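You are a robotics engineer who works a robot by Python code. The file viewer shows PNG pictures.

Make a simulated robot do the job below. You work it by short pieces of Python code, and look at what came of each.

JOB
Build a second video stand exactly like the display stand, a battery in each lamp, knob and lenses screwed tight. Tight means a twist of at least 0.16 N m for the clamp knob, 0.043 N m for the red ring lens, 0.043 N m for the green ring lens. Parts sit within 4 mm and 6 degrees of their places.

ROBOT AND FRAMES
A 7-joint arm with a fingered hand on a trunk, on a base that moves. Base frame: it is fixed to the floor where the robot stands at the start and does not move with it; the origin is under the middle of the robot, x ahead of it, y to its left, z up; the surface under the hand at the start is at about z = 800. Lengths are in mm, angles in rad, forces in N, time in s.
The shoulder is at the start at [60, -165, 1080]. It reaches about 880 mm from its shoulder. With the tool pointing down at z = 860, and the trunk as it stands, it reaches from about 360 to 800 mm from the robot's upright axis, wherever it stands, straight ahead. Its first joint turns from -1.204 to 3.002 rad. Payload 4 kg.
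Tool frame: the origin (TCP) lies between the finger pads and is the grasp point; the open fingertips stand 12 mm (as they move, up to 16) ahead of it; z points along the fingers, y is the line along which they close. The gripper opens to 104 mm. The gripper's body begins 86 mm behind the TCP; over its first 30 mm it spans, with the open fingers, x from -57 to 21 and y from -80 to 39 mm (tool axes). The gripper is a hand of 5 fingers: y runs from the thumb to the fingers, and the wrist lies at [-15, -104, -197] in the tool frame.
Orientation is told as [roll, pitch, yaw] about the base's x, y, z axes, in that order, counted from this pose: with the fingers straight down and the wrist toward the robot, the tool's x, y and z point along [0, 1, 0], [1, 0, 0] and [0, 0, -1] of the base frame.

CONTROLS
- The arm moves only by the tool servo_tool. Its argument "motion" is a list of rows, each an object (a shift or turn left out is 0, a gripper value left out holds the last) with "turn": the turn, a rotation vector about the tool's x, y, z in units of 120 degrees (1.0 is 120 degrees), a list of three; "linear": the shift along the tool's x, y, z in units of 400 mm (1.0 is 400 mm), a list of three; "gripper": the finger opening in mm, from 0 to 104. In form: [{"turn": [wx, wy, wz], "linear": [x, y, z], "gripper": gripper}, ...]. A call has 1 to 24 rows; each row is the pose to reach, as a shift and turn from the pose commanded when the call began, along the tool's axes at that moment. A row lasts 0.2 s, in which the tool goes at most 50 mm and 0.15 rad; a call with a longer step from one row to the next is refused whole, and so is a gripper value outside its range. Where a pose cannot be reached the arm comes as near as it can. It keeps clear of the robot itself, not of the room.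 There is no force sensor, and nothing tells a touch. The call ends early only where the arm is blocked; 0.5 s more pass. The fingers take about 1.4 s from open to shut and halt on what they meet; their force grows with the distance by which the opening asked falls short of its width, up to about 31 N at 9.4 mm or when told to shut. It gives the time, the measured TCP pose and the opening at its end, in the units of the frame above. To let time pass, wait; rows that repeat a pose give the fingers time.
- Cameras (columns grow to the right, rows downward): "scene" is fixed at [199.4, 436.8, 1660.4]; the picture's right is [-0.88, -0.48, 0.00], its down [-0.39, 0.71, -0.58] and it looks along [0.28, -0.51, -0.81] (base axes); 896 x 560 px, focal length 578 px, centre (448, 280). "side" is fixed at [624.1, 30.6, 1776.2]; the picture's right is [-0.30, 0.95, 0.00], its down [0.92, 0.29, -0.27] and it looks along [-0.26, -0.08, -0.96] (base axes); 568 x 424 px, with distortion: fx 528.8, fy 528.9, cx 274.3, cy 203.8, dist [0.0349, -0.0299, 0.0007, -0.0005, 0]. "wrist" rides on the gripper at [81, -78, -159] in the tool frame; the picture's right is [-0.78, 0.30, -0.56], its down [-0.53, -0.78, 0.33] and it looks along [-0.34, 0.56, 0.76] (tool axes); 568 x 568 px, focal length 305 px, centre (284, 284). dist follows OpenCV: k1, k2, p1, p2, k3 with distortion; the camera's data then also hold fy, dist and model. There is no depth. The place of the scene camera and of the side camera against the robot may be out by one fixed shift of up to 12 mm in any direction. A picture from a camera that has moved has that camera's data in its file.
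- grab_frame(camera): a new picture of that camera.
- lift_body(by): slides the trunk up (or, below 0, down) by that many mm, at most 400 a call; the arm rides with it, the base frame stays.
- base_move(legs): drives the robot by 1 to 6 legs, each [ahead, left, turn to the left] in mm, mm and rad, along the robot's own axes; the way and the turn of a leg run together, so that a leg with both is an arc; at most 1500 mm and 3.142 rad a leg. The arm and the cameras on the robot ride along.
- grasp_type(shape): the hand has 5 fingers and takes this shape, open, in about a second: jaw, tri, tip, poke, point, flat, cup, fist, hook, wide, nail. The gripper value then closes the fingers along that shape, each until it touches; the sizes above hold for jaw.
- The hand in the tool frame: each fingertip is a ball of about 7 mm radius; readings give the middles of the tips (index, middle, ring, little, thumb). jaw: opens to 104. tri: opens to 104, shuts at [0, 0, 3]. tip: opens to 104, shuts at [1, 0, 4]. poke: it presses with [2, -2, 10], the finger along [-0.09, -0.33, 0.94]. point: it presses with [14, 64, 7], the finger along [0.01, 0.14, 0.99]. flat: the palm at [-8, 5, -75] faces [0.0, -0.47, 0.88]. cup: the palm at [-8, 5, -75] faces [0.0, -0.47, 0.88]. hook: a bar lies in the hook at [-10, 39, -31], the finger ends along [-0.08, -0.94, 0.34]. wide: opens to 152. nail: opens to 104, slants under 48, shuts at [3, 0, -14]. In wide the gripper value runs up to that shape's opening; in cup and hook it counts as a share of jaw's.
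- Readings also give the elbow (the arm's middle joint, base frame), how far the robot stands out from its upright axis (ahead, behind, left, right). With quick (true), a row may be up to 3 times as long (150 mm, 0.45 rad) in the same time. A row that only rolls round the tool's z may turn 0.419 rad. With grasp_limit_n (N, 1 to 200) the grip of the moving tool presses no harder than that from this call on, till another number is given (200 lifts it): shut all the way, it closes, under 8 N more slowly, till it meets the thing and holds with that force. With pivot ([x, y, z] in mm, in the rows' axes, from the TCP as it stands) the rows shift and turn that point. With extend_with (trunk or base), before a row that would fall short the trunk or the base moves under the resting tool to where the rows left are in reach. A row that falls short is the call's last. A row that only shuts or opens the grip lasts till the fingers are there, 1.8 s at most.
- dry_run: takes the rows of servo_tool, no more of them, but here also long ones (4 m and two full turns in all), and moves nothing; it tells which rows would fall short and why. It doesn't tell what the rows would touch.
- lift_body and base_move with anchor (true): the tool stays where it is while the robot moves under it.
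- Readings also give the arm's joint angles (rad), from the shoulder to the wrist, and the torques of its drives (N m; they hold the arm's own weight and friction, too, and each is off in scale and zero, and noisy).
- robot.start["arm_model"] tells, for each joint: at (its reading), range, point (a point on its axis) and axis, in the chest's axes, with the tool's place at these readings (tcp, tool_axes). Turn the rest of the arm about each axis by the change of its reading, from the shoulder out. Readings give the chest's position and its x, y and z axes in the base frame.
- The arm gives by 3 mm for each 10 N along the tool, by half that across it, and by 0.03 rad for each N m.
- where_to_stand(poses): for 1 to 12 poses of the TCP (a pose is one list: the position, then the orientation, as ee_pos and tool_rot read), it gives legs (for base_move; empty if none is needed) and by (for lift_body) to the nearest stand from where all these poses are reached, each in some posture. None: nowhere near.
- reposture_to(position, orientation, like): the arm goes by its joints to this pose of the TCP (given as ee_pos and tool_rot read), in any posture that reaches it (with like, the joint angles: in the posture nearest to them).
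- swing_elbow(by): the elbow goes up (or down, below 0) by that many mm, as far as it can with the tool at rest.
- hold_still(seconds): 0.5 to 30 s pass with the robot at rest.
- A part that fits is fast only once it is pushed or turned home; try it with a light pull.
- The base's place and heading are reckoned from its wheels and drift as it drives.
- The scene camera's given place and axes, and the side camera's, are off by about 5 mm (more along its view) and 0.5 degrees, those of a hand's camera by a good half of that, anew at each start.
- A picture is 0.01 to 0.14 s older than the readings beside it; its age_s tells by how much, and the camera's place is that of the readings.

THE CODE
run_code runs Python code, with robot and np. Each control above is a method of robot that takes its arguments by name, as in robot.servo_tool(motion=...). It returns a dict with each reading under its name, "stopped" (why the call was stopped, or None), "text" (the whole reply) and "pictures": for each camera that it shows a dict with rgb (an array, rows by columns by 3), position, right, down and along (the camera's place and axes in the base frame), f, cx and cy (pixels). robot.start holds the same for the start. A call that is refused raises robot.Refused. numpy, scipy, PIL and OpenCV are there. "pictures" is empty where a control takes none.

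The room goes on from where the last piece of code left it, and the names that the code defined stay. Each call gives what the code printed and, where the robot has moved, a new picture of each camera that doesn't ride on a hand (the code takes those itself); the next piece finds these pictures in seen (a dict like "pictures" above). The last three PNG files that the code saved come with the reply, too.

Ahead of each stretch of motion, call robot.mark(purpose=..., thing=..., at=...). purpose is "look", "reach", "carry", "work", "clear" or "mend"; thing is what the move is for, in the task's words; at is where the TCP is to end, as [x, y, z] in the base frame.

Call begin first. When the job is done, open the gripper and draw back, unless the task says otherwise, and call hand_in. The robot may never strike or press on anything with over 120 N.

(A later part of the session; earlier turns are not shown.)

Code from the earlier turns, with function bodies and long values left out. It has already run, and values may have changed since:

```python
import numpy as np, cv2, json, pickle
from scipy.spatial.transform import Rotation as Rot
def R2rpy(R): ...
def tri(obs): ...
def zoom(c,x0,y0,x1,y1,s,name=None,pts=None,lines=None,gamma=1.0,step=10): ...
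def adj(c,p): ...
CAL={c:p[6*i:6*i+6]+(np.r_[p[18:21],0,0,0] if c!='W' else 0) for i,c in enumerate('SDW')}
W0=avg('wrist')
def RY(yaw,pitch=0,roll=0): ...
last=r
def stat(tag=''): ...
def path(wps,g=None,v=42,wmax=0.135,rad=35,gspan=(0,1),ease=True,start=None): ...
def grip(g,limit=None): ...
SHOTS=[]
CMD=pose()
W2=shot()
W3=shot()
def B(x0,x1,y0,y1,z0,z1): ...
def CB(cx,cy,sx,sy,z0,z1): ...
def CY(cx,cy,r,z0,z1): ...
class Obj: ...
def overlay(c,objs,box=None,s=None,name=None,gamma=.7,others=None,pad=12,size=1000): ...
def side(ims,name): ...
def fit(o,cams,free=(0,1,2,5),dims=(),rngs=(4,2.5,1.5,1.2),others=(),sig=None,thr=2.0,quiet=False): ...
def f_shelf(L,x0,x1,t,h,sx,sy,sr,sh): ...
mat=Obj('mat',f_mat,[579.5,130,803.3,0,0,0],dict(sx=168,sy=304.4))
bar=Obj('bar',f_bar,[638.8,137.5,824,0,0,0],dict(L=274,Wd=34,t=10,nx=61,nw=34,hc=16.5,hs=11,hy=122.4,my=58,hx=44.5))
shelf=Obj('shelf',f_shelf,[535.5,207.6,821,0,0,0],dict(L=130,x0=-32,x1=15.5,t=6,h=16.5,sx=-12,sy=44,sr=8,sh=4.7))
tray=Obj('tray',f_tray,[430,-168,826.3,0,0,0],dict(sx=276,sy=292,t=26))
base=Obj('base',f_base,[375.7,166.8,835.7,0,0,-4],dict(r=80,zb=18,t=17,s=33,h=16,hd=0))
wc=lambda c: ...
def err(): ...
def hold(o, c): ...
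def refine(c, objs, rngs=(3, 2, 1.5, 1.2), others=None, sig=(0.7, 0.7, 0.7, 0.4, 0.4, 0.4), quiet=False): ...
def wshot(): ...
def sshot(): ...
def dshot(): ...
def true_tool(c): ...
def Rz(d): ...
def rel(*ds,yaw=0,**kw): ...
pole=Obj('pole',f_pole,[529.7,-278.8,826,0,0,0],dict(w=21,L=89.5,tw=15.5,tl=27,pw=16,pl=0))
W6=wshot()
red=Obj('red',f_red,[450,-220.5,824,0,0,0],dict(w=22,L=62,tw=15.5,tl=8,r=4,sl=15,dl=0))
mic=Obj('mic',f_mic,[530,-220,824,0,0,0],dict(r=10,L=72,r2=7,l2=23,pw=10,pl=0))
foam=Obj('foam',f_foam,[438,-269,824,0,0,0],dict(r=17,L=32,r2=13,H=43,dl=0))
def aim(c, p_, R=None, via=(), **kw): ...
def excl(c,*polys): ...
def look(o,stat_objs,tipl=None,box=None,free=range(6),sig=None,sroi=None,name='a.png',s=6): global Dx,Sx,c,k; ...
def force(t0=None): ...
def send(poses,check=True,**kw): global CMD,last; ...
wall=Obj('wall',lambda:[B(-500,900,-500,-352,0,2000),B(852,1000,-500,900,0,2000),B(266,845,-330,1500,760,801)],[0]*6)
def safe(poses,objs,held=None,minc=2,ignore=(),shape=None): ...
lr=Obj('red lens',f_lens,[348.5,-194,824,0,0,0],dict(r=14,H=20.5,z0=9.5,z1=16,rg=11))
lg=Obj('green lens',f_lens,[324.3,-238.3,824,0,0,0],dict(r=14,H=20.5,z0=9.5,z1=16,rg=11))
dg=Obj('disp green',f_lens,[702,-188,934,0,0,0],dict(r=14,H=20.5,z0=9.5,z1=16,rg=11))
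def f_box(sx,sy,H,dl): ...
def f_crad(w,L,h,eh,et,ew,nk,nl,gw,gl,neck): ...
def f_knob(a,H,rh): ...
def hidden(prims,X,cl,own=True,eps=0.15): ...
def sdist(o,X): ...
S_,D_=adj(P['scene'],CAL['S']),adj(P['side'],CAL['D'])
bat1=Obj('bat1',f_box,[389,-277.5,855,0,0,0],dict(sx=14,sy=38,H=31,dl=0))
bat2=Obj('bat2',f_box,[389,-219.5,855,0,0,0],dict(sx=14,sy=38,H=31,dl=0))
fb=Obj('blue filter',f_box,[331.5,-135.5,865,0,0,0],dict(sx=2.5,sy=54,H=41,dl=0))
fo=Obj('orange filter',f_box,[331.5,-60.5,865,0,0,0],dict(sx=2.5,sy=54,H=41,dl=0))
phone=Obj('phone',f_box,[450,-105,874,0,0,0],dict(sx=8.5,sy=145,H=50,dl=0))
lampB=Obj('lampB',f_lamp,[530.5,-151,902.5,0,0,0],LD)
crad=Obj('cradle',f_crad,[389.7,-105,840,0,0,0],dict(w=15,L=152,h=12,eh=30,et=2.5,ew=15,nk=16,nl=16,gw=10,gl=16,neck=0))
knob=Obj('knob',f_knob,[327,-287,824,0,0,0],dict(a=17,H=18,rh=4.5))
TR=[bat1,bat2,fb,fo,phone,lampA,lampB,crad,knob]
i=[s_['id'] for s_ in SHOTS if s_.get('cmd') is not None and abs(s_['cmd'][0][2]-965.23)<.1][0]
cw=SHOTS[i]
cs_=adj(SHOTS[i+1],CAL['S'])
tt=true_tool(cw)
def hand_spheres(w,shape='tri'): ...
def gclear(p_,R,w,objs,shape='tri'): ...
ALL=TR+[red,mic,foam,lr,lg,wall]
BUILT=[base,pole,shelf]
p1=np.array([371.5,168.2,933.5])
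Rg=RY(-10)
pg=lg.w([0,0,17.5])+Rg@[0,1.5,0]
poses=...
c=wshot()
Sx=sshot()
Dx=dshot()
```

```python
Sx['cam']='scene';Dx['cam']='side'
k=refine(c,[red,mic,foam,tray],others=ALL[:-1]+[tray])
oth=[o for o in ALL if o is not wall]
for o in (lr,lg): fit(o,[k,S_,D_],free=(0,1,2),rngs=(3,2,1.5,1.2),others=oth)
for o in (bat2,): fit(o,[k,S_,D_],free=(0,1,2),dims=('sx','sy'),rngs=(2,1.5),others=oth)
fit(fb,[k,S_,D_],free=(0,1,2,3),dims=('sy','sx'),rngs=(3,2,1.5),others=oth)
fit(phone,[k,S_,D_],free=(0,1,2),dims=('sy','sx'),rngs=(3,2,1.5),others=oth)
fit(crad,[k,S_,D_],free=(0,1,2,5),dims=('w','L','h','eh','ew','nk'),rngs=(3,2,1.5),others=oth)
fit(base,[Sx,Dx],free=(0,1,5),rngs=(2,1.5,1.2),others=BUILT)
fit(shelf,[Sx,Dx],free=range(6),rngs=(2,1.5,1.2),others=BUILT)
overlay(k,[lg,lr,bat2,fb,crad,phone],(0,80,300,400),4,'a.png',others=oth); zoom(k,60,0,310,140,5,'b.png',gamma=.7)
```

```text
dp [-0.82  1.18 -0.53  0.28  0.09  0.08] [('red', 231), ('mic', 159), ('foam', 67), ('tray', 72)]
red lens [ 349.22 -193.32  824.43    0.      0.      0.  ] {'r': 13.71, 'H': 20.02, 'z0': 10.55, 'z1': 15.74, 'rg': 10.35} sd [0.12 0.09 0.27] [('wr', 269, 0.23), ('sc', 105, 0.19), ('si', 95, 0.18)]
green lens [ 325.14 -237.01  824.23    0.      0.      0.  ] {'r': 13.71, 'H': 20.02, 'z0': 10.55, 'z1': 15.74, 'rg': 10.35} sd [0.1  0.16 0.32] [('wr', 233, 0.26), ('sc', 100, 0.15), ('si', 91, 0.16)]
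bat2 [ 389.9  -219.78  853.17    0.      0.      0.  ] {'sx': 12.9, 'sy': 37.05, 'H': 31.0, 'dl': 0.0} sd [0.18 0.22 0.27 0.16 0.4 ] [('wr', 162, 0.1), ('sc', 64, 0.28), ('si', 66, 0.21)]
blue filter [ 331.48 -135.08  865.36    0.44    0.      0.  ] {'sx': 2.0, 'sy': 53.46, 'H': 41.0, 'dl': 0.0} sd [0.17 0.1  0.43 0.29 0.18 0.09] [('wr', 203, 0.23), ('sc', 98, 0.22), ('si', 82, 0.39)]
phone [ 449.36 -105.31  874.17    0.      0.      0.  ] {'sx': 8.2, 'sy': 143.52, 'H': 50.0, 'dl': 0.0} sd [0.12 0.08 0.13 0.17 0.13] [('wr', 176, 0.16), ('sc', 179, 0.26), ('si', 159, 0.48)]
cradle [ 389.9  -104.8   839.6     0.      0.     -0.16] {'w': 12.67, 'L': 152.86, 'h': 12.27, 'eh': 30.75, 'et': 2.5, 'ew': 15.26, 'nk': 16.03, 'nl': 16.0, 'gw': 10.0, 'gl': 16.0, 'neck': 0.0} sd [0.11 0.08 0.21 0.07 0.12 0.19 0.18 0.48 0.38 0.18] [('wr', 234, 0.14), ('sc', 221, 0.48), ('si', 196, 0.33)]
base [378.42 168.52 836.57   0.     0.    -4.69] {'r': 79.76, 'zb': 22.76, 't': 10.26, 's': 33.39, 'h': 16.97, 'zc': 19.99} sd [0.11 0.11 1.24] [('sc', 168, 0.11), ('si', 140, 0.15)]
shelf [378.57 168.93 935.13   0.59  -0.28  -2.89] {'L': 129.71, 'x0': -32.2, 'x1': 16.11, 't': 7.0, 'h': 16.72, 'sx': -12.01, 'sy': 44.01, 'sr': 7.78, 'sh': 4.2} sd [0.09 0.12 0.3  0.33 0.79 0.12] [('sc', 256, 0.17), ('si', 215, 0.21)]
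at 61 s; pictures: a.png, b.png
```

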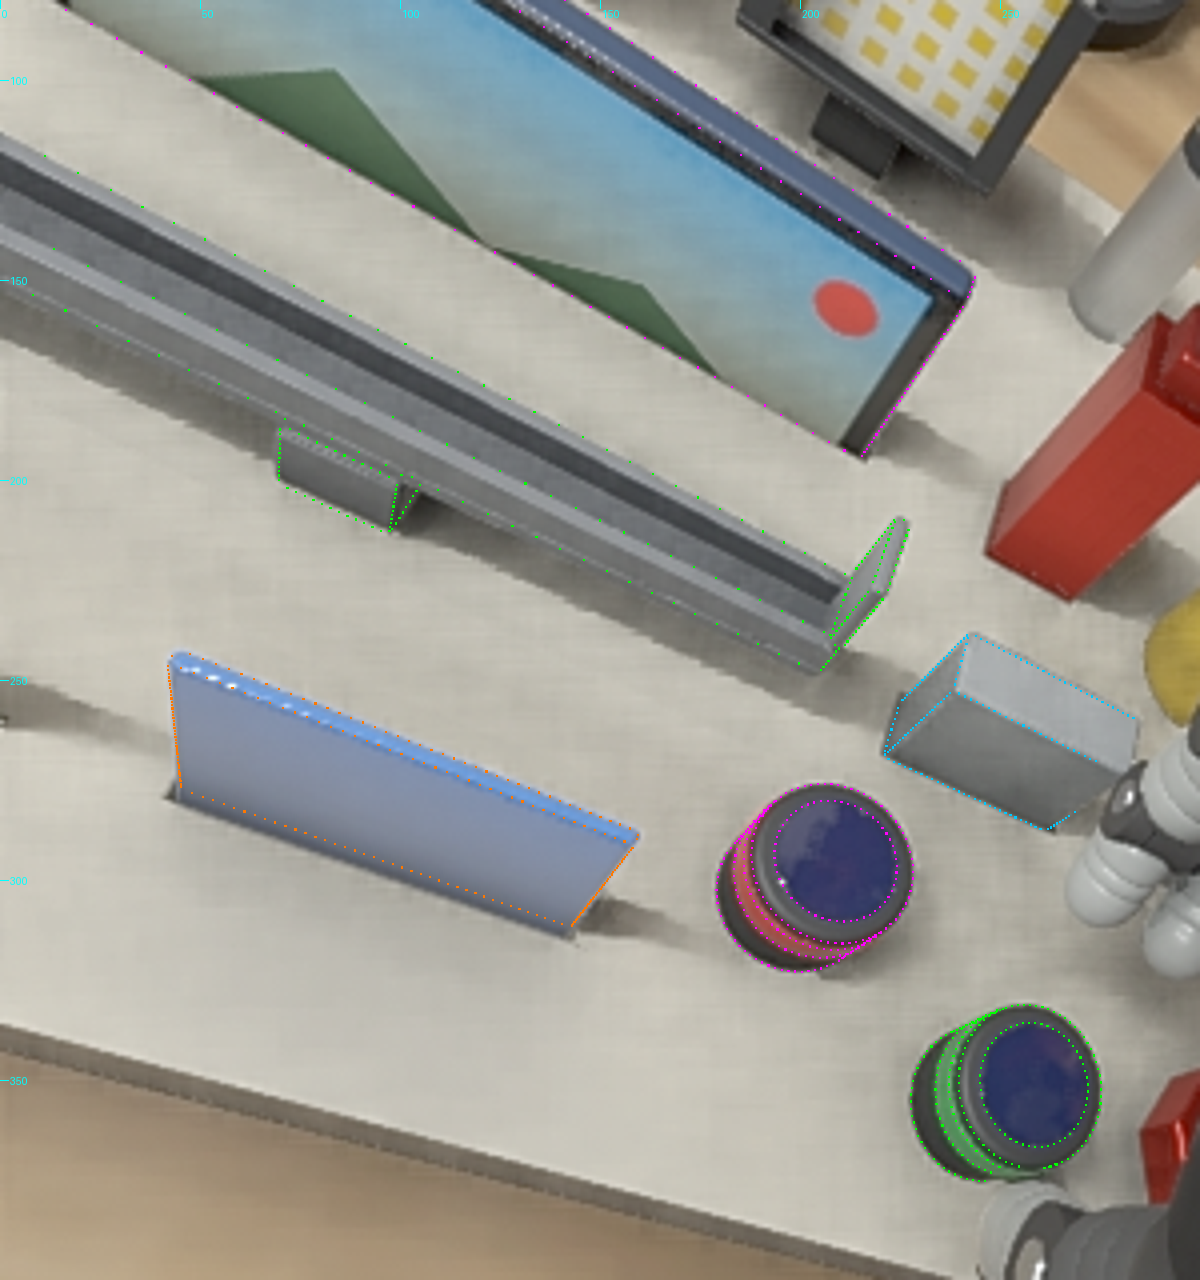

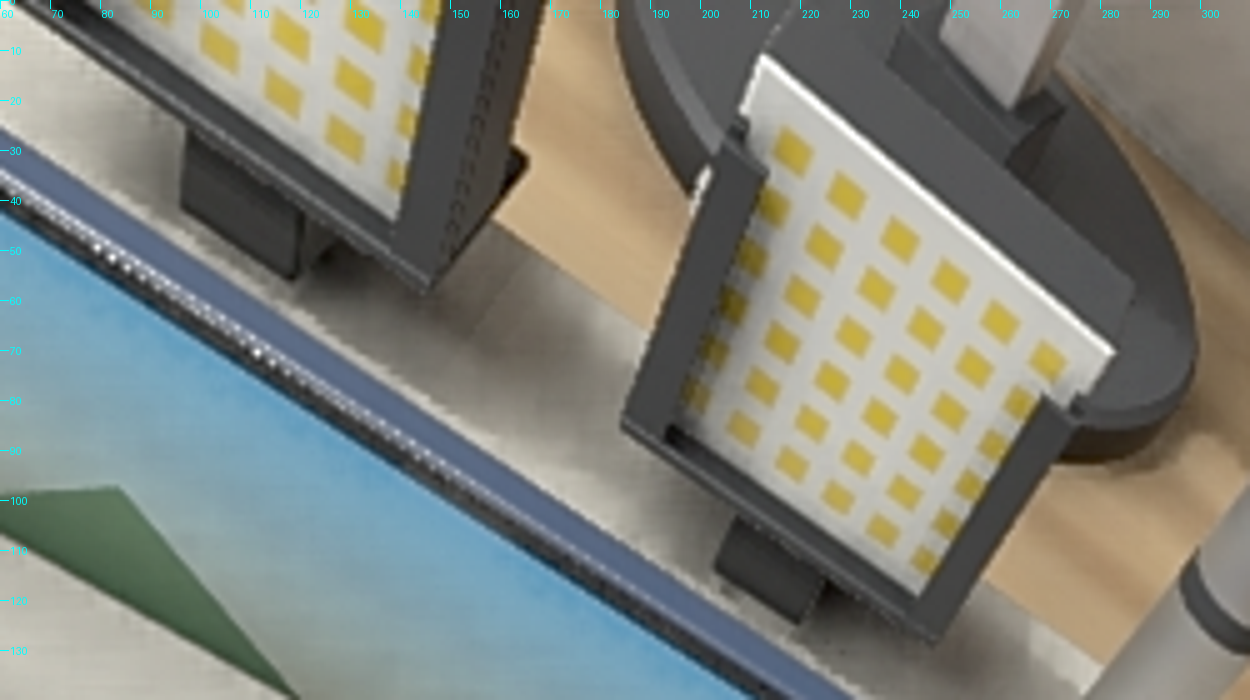

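```python
pg=lg.w([0,0,17.5])+Rg@[-.2,.4,0]
aim(c,pg-[0,0,.5],Rg,g=40,v=10)
grip(0,limit=10)
c=wshot(); k=refine(c,[red,mic,foam,tray,lr,crad,bat2],others=oth+[tray]); print(true_tool(c)[0])
fit(lg,[k],free=range(5),rngs=(3,2,1.5,1.2),sig=[2,2,.3,1,1]); hold(lg,c)
overlay(k,[lg],(220,280,330,400),8,'a.png')
```

```text
t 62.3 pos [ 325.  -239.   843.1] rpy [ -0.11   0.23 -10.37] | meas-cmd [-0.09 -2.28 -0.58] [ 0.08  0.51 -0.1 ] | open 40.3 elbow [-62.8, -250.2, 1195.6]
grip t 64.4 pos [ 324.8 -238.8  843.4] rpy [ -0.11   0.11 -10.43] | meas-cmd [-0.29 -2.08 -0.28] [ 0.06  0.39 -0.16] | open 20.6 elbow [-63.1, -247.8, 1196.0]
   tips [[9.4, 17.8, 3.5], [-7.4, 17.2, 3.5], [-24.9, -6.0, -63.8], [-34.9, -7.7, -69.3], [-0.4, -18.2, 3.0]]
dp [-0.05  1.38 -1.37  0.36  0.06  0.12] [('red', 243), ('mic', 159), ('foam', 99), ('tray', 61), ('red lens', 283), ('cradle', 212), ('bat2', 111)]
[ 324.86 -237.74  842.33]
green lens [ 325.53 -235.71  824.34    2.29    0.31    0.  ] {'r': 13.71, 'H': 20.02, 'z0': 10.55, 'z1': 15.74, 'rg': 10.35} sd [0.24 0.27 0.45 0.48 0.58] [('wr', 197, 0.2)]
in hand green lens [ 2.05  0.41 18.  ] [ 2.01  0.   10.28]
at 64 s; pictures: scene, side, a.png
```

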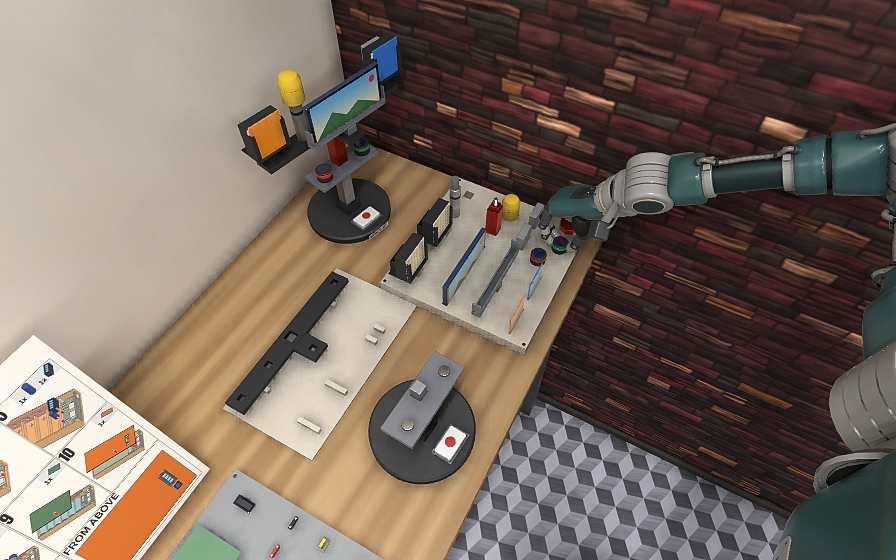

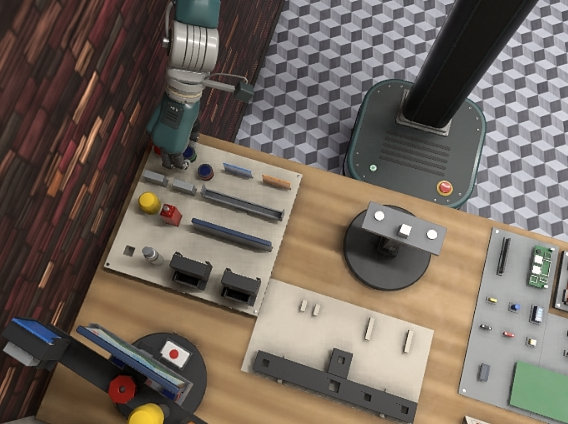

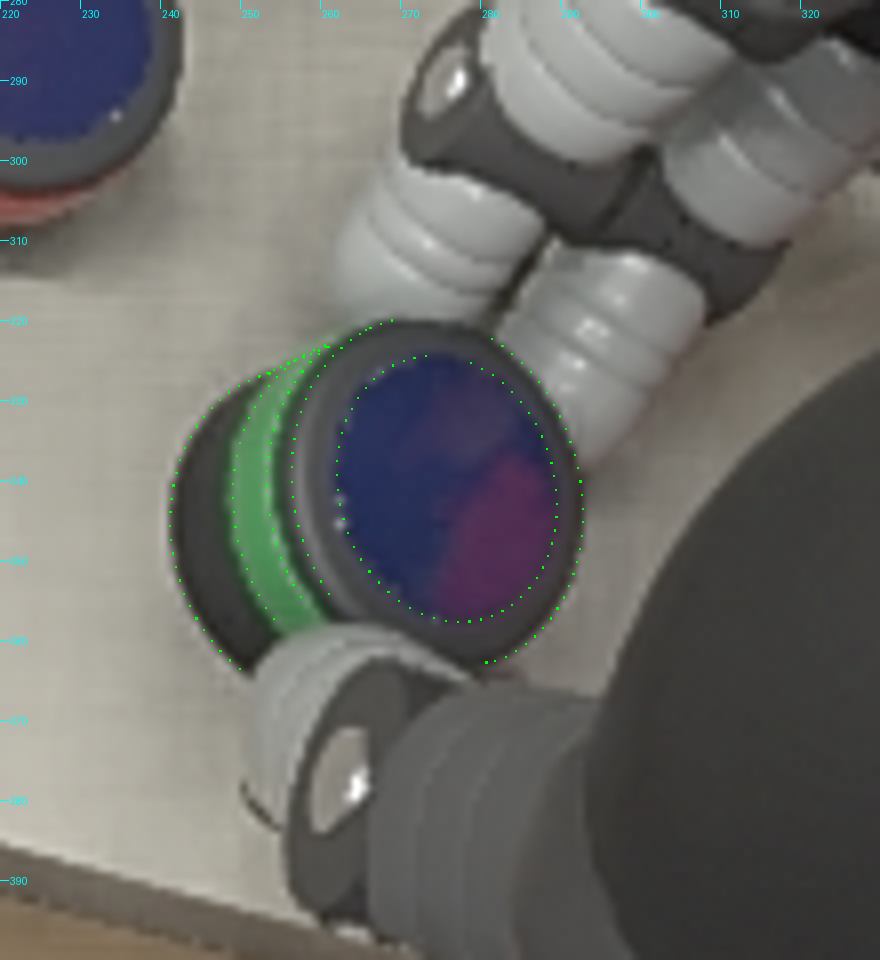

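```python
lg.pose[3:5]=0; fit(lg,[k],free=(0,1),rngs=(2,1.5,1.2)); hold(lg,c)
shelf.pose[:]=[378.5,168.75,934.4,0.55,-.15,-2.95]; base.pose[5]=-4.55
def spin(o,pos,yaw):
    # tool pose that puts the held round part upright at pos with the hand at this yaw
    Ro=RY(yaw)@o.inhand[0]; a=np.cross(Ro[:,2],[0,0,1.]); R=Rot.from_rotvec(a).as_matrix()@RY(yaw); return np.array(pos)-R@o.inhand[1],R
stud=shelf.w([-12,-44,0]); pt,Rt=spin(lg,stud,28); print(pt)
p_=CMD[0].copy(); ALL=[o for o in ALL if o is not lg]
poses=safe(path([(p_+[0,0,75],CMD[1]),(pt+[-10,-80,62],RY(20)),(pt+[0,0,45],Rt),(pt+[0,0,9],Rt)]),ALL+BUILT,held=lg)
robot.mark(purpose='carry',thing='green ring lens',at=[float(v) for v in pt])
send(poses); stat()
look(lg,[base,pole,shelf,mat,bar],[0,0,0],(170,220,350,420),s=5,free=range(5)); print(stud)
overlay(Sx,[lg,shelf,pole],(400,330,490,420),10,'b.png')
```

```text
green lens [ 325.61 -236.1   824.34    0.      0.      0.  ] {'r': 13.71, 'H': 20.02, 'z0': 10.55, 'z1': 15.74, 'rg': 10.35} sd [0.09 0.07] [('wr', 196, 0.21)]
in hand green lens [ 1.68  0.55 17.99] [-0.28 -0.31 10.28]
[364.68 123.68 951.94]
13 rows; clearance {'bat1': (25.0, 'dip', 0), 'bat2': (21.7, 'dip', 0), 'knob': (15.9, 'tip', 0), 'red lens': (18.0, 'tip', 0), 'wall': (22.9, 'elbow', 5), 'pole': (13.0, 'dist', 12), 'shelf': (7.6, 'held', 12)}
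 t 67.8 pos [365.2 122.5 960.9] rpy [ 0.4   0.52 27.9 ] | meas-cmd [ 0.52 -1.18 -0.04] [ 0.08  0.23 -0.1 ] | open 20.6 elbow [111.8, -206.0, 1221.7]
dp [ 0.6   0.91 -0.2   0.13 -0.18  0.24] [('base', 187), ('pole', 96), ('shelf', 276), ('mat', 50), ('bar', 84)]
green lens [364.23 125.72 943.53   2.8    0.06  38.43] {'r': 13.71, 'H': 20.02, 'z0': 10.55, 'z1': 15.74, 'rg': 10.35} sd [0.44 0.19 0.65 0.51 0.56] [('wr', 202, 0.28)]
tool [365.48 123.34 960.52] cmd [364.68 123.68 960.94] torq [11.53, -2.05, 8.0, -0.56, -0.32, 0.45, 0.18]
tip [364.23 125.72 943.53]
[364.25 125.43 933.95]
at 68 s; pictures: scene, side, a.png, b.png
```

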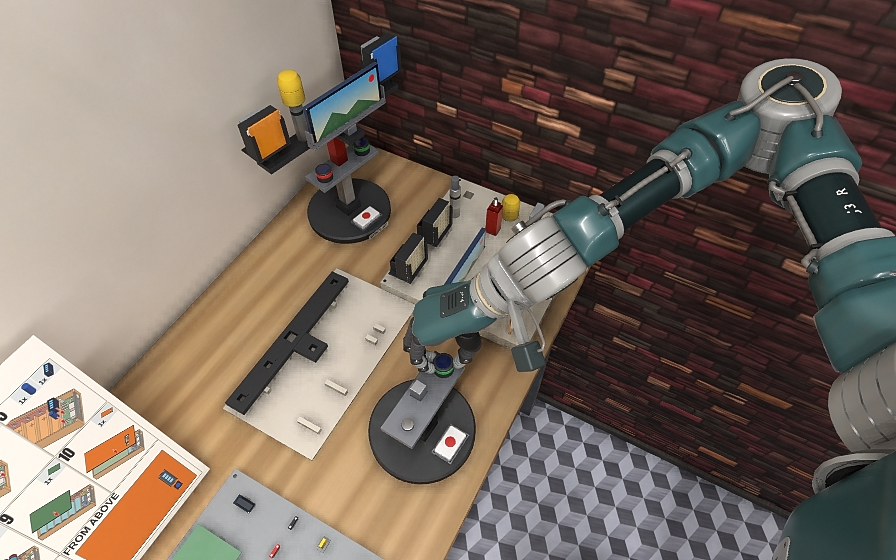

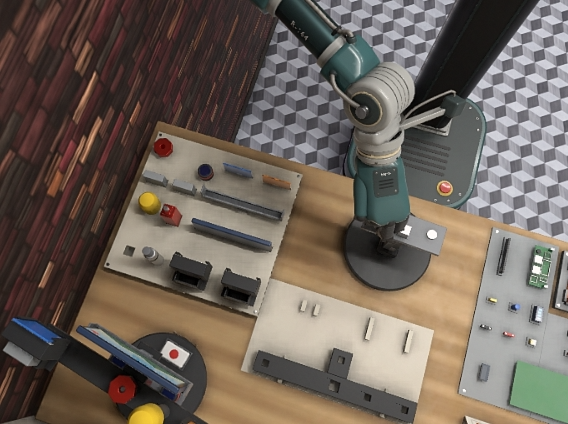

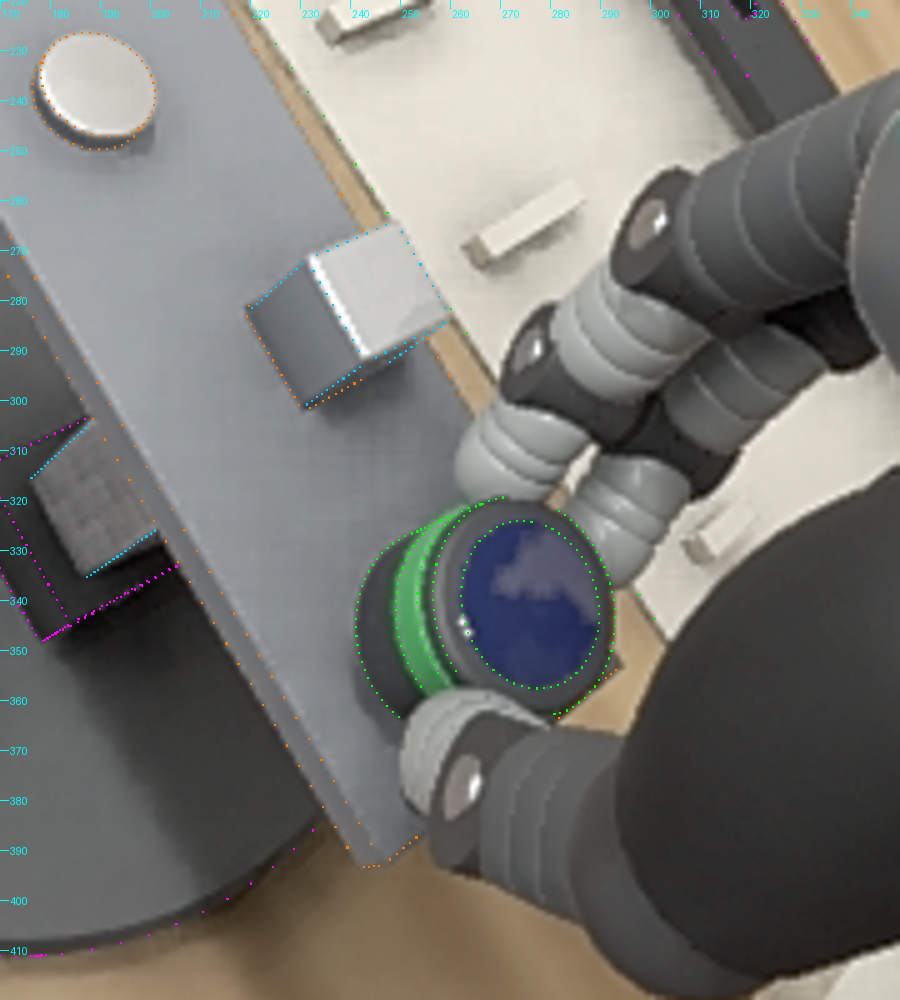

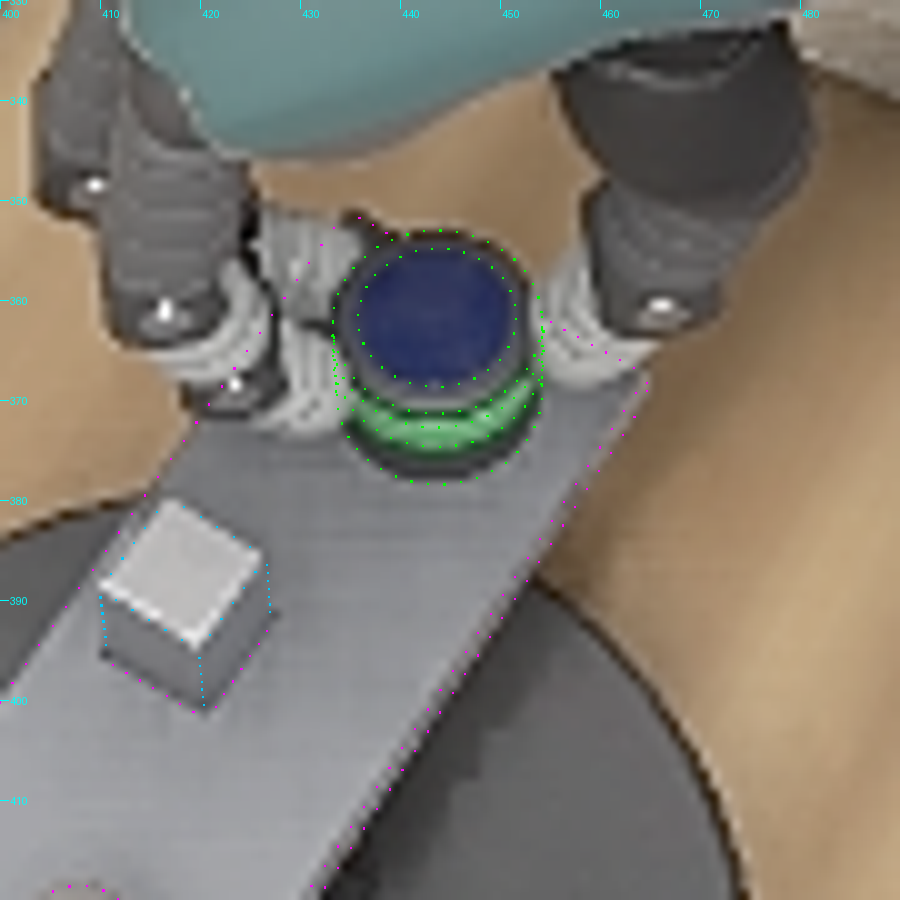

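```python
TQ0=np.array(last['joint torques'])
robot.mark(purpose='work',thing='green ring lens',at=[float(v) for v in pt])
rel([0,-.1,-8],v=3); print(force())
def lens_state(o,stud,name='a.png',tag=''):
    global c,k,Sx,Dx
    c=wshot(); k=refine(c,[shelf,pole],others=[shelf,pole,o],quiet=True,sig=(1.5,1.5,.7,.4,.4,1.5)); Sx=sshot(); Dx=dshot()
    o.pose[3:]=0; z0=o.pose[2]; fit(o,[k],free=(0,1,2),rngs=(3,2,1.5,1.2),sig=[.25,.25,4],quiet=True)
    tt=true_tool(c); print(tag,'lens-stud',o.pose[:3]-stud,'tool-stud',tt[0]-stud,'cmd-stud',CMD[0]-stud,'dp',c['dp']*[1,1,1,57,57,57],'\n   tips',np.array(last['fingertips'])[[0,1,4]].ravel(),'open',last['opening'],'torq',last['joint torques'])
    return overlay(k,[o,shelf,pole],(190,260,340,420),4,name)
lg.pose[:3]=stud+[0,0,3]
im=lens_state(lg,stud); overlay(Sx,[lg,shelf,pole],(400,330,490,420),8,'b.png')
```

```text
t 68.8 pos [365.9 123.4 954.9] rpy [ 0.4  0.4 27.9] | meas-cmd [ 1.22 -0.18  1.96] [ 0.14  0.13 -0.1 ] | open 20.6 elbow [114.0, -202.9, 1218.2]
[-0.19 -2.31  3.1 ]
 lens-stud [-0.82 -0.14  4.46] tool-stud [ 0.53 -1.34 21.18] cmd-stud [ 0.43 -1.85 18.99] dp [-0.75  1.08  0.5   0.01  0.   -0.2 ] 
   tips [  8.9  17.3   3.5  -7.4  15.8   4.3  -0.2 -18.3   3.2] open 20.6 torq [9.98, -2.79, 7.39, 0.08, -0.33, 0.79, 0.23]
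at 69 s; pictures: scene, side, a.png, b.png
```

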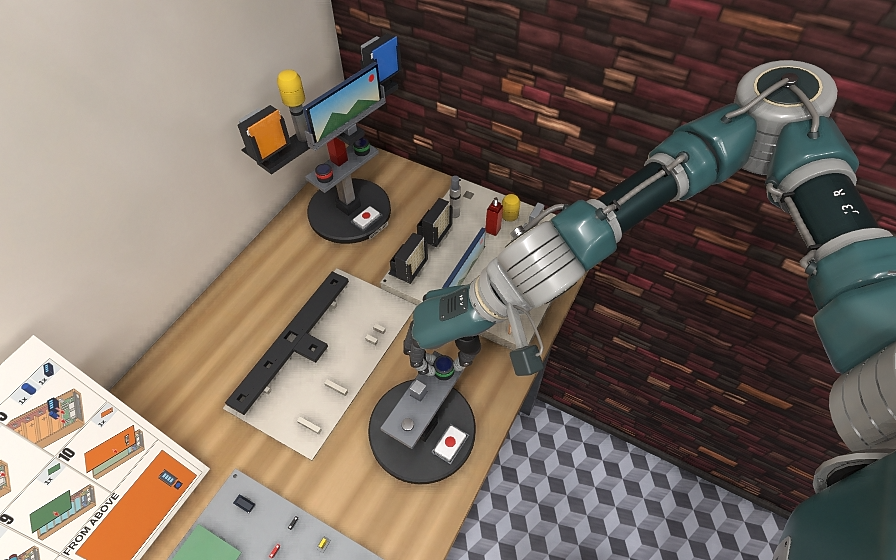

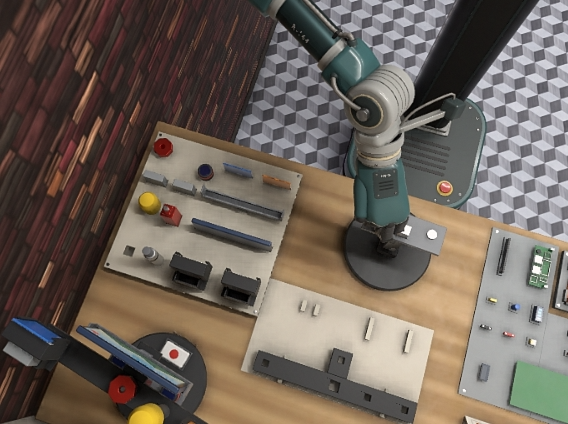

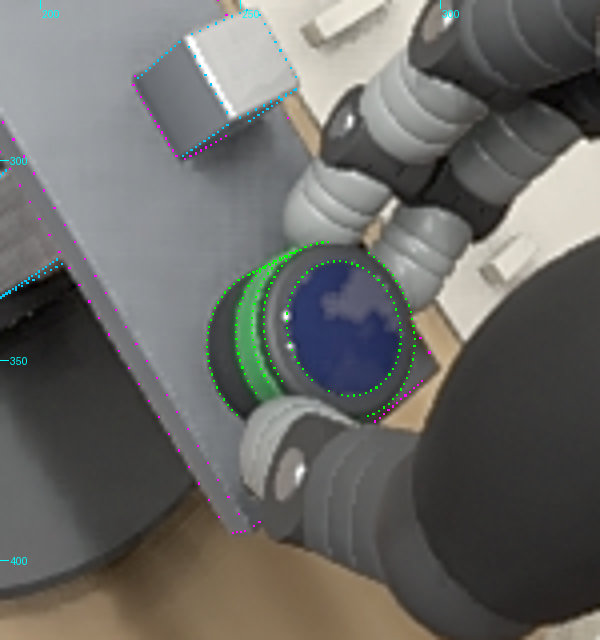

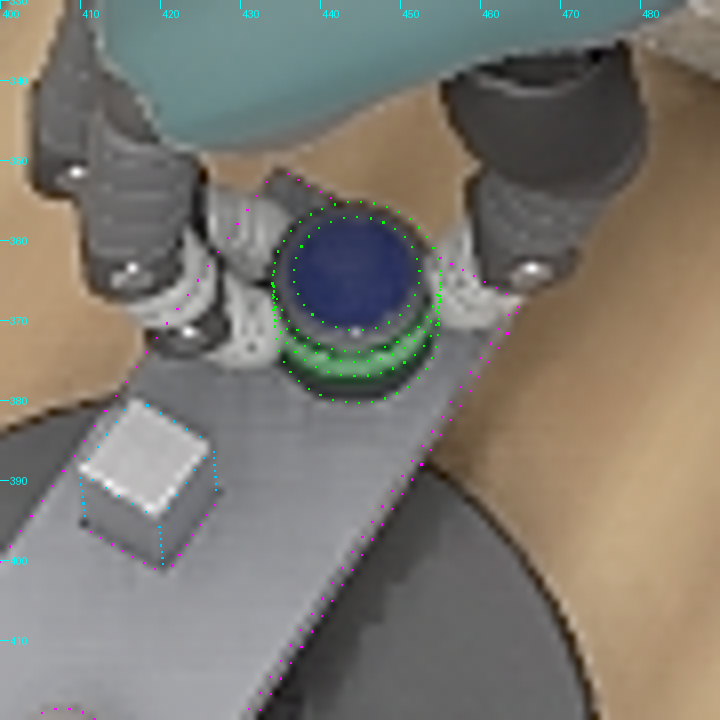

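```python
def yaw_of(R): return np.degrees(R2rpy(R)[2])
def turn(to_yaw,off,dz=0,g=None,step=8.2,shift=(0,0,0),**kw):
    # turn about the vertical axis through tool point `off`
    y0=yaw_of(CMD[1]); dy=to_yaw-y0; n=int(np.ceil(abs(dy)/step))+1; wts=np.ones(n); wts[[0,-1]]=.5; us=np.cumsum(wts)/wts.sum()
    cen=CMD[0]+CMD[1]@np.array(off,float); ps=[]
    for u in us:
        R=Rz(u*dy)@CMD[1]; ps.append((cen+u*(np.array([0,0,dz])+shift)-R@np.array(off,float),R,g))
    send(ps,**kw); stat('turn')
turn(-76,[1.5,.3,0],dz=-.7,grasp_limit_n=7)
lg.pose[:3]=stud+[0,0,2.5]
im=lens_state(lg,stud); overlay(Sx,[lg,shelf,pole],(400,330,490,420),8,'b.png')
```

```text
turn t 72.2 pos [360.7 125.3 952.7] rpy [  0.17   0.52 -75.75] | meas-cmd [-2.01  0.33  0.46] [0.15 0.09 0.26] | open 21.1 elbow [239.2, -83.9, 1198.5]
 lens-stud [-0.06 -0.27  2.77] tool-stud [-1.24 -0.54 19.46] cmd-stud [-1.54 -0.46 18.29] dp [ 1.46  0.59 -0.14  0.   -0.06  1.85] 
   tips [  8.3  17.9   4.3  -9.   16.6   4.3   0.1 -17.4   3.1] open 21.1 torq [14.72, -1.94, 7.48, -0.68, -0.29, -0.01, 0.13]
at 72 s; pictures: scene, side, a.png, b.png
```

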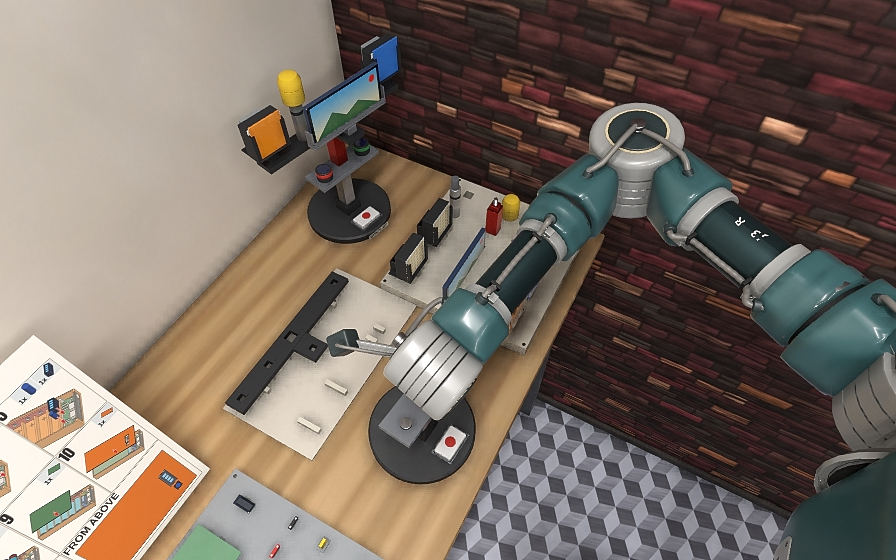

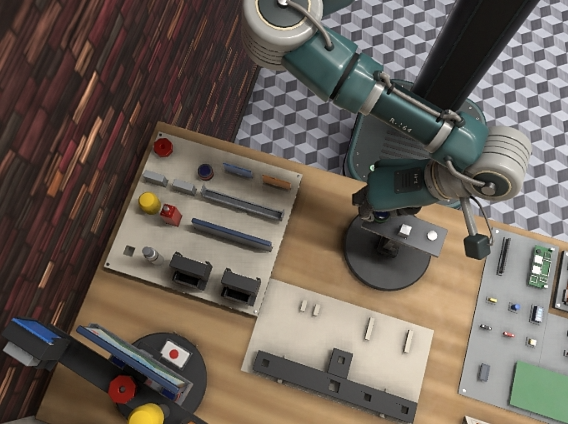

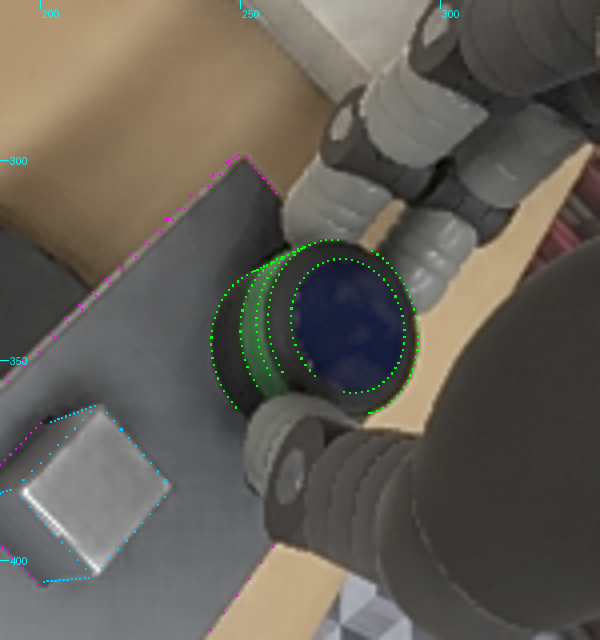

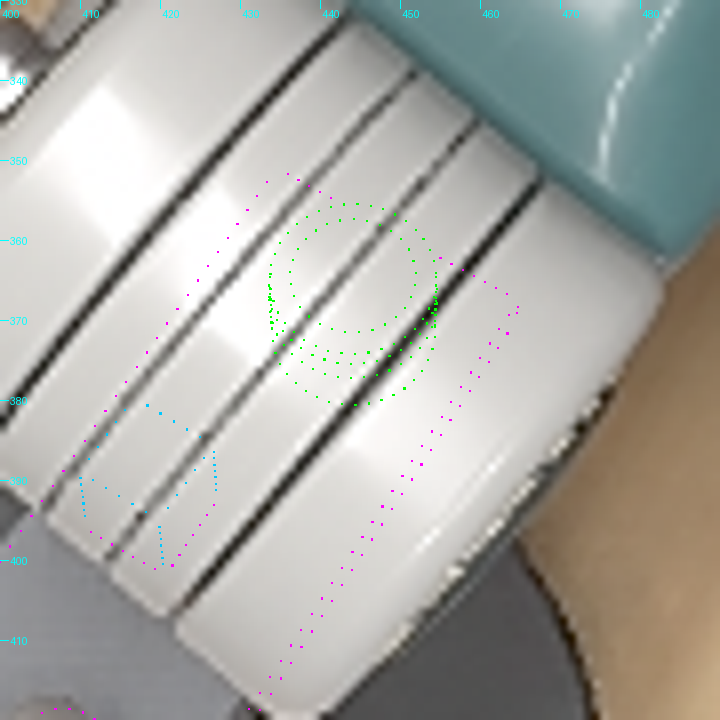

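```python
send([(CMD[0]+[0,0,.3],CMD[1],38)])
turn(28,[1.0,.3,0],dz=-.3)
def stand_fit(k=None,objs=None,Sx=None,Dx=None):
    cams=[a for a in (k,Sx,Dx) if a is not None]
c=wshot(); Sx=sshot(); Dx=dshot(); Sx['cam']='scene'; Dx['cam']='side'
Sm=excl(Sx,[(395,300),(500,300),(500,372),(440,383),(410,380)]); Dm=excl(Dx,[(345,150),(412,150),(412,228),(398,258),(370,258),(345,220)])
fit(base,[Sm,Dm],free=(0,1,5),rngs=(2,1.5,1.2),others=BUILT)
k=refine(c,[base,mat,bar],others=BUILT+[lg,mat,bar])
fit(shelf,[k,Sm,Dm],free=range(6),rngs=(3,2,1.5,1.2),others=BUILT+[lg],sig=[1,1,.5,1,1,3]); stud=shelf.w([-12,-44,0]); pole.pose[:2]=shelf.pose[:2]
lg.pose[:]=[*(stud+[0,0,2.5]),0,0,0]; fit(lg,[k,Sx],free=(0,1,2),rngs=(3,2,1.5,1.2),sig=[1,1,3]); print(lg.pose[:3]-stud, true_tool(c)[0]-stud)
overlay(k,[lg,shelf,pole],(190,260,340,420),5,'a.png');overlay(Sx,[lg,shelf,pole],(400,330,490,420),8,'b.png')
```

```text
turn t 77.0 pos [363.5 124.  952.2] rpy [ 0.46  0.29 28.07] | meas-cmd [-0.46  0.1  -0.04] [0.24 0.06 0.07] | open 37.9 elbow [119.2, -198.2, 1241.2]
base [378.46 168.55 836.57   0.     0.    -4.83] {'r': 79.76, 'zb': 22.76, 't': 10.26, 's': 33.39, 'h': 16.97, 'zc': 19.99} sd [0.12 0.12 1.27] [('sc', 168, 0.11), ('si', 64, 0.14)]
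dp [ 0.9   1.62 -0.82 -0.02  0.26 -0.15] [('base', 197), ('mat', 41), ('bar', 85)]
shelf [378.7  168.18 935.09   4.27   0.03  -5.41] {'L': 129.71, 'x0': -32.2, 'x1': 16.11, 't': 7.0, 'h': 16.72, 'sx': -12.01, 'sy': 44.01, 'sr': 7.78, 'sh': 4.2} sd [0.12 0.07 0.23 0.25 0.28 0.13] [('wr', 248, 0.17), ('sc', 173, 0.2), ('si', 87, 0.28)]
green lens [362.94 124.18 933.33   0.     0.     0.  ] {'r': 13.71, 'H': 20.02, 'z0': 10.55, 'z1': 15.74, 'rg': 10.35} sd [0.2  0.11 0.36] [('wr', 254, 0.3), ('sc', 137, 0.24)]
[ 0.32 -1.45  1.52] [ 2.01  0.04 19.41]
at 77 s; pictures: scene, side, a.png, b.png
```

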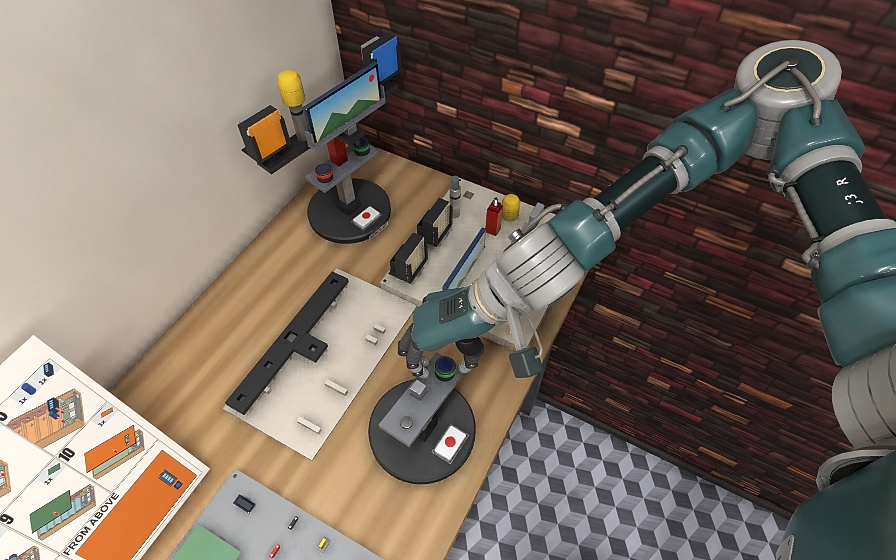

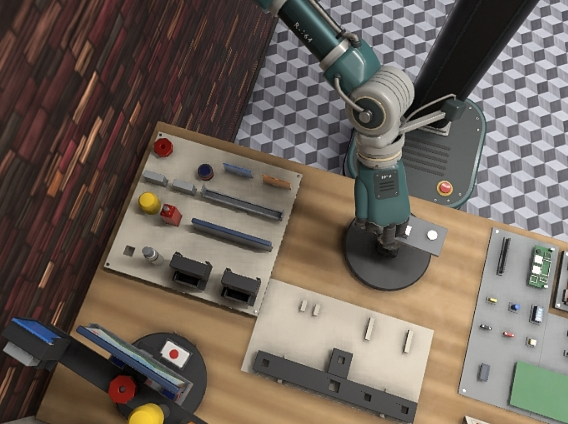

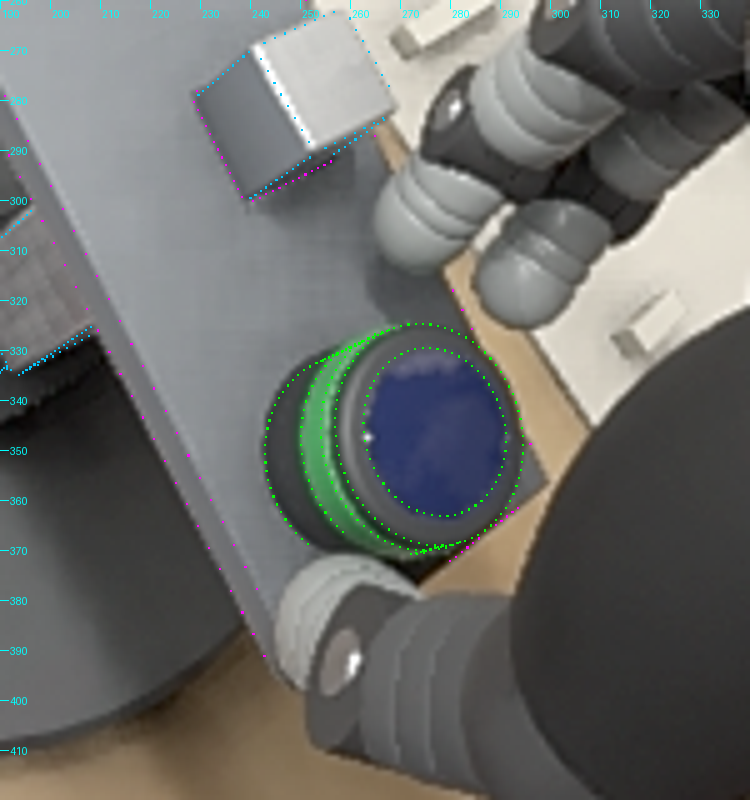

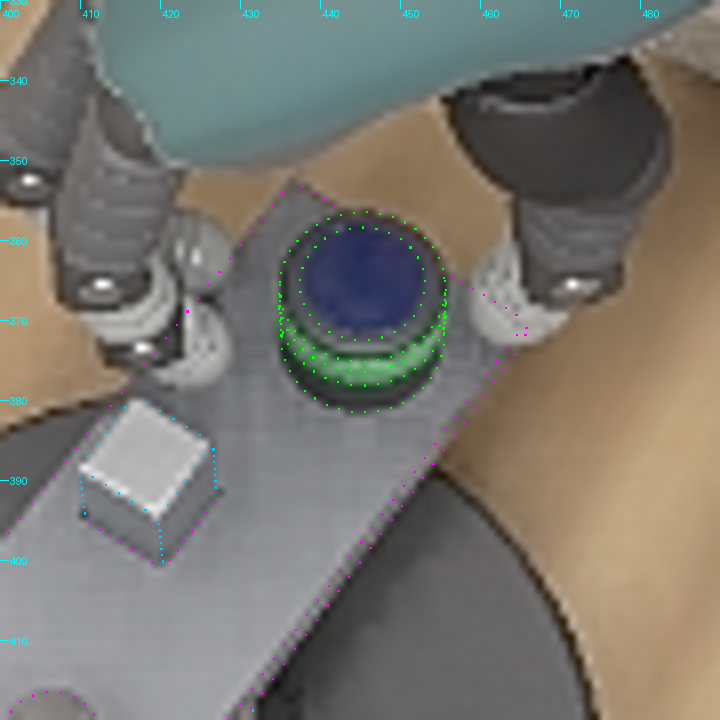

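```python
def lens_rel(o,loc,cams,z0=None):
    Rs_,ts=shelf.Rt(); o.pose[3:]=shelf.pose[3:]; o.pose[:3]=shelf.w([loc[0],loc[1],z0 if z0 is not None else 1.5])
    fit(o,cams,free=(0,1,2),rngs=(3,2,1.5,1.2),sig=[1,1,3],quiet=True); d=Rs_.T@(o.pose[:3]-ts)-[loc[0],loc[1],0]; return d
print(lens_rel(lg,(-12,-44),[k,Sx]),lens_rel(lg,(-12,-44),[k]))
# the same measure on the display stand
dsh=Obj('dshelf',f_shelf,[723,-145,934.5,0,0,-12.4],shelf.dims)
dsh.f=lambda L,x0,x1,t,h,sx,sy,sr,sh:[B(x0,x1,-L/2,L/2,-t,0),CB(0,0,22,22,0,80),CY(sx,sy,13.7,0,19),CY(sx,-sy,13.7,0,19)]
fit(dsh,[wc(W6),wc(W3),wc(W2),S_],free=(0,1,2,5),rngs=(4,3,2,1.5,1.2))
fit(dg,[wc(W6),wc(W0),wc(W2),S_],free=(0,1,2),rngs=(2,1.5,1.2))
print(dsh.Rt()[0].T@(dg.pose[:3]-dsh.pose[:3]))
side([overlay(wc(W6),[dsh,dg],(150,0,300,160),5,others=[]),overlay(k,[lg,shelf],(220,290,320,390),7)],'a.png')
```

```text
[ 0.31 -0.23  1.93] [-0.09 -0.12  2.46]
dshelf [ 721.5  -146.34  934.65    0.      0.    -12.48] {'L': 129.71, 'x0': -32.2, 'x1': 16.11, 't': 7.0, 'h': 16.72, 'sx': -12.01, 'sy': 44.01, 'sr': 7.78, 'sh': 4.2} sd [0.11 0.05 0.08 0.12] [('wr', 363, 0.24), ('wr', 283, 0.35), ('wr', 296, 0.32), ('sc', 326, 0.23)]
disp green [ 699.84 -186.67  935.21    0.      0.      0.  ] {'r': 13.71, 'H': 20.02, 'z0': 10.55, 'z1': 15.74, 'rg': 10.35} sd [0.26 0.08 0.16] [('wr', 211, 0.17), ('wr', 82, 0.35), ('wr', 89, 0.22), ('sc', 93, 0.25)]
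[-12.43 -44.06   0.56]
at 77 s; pictures: a.png
```

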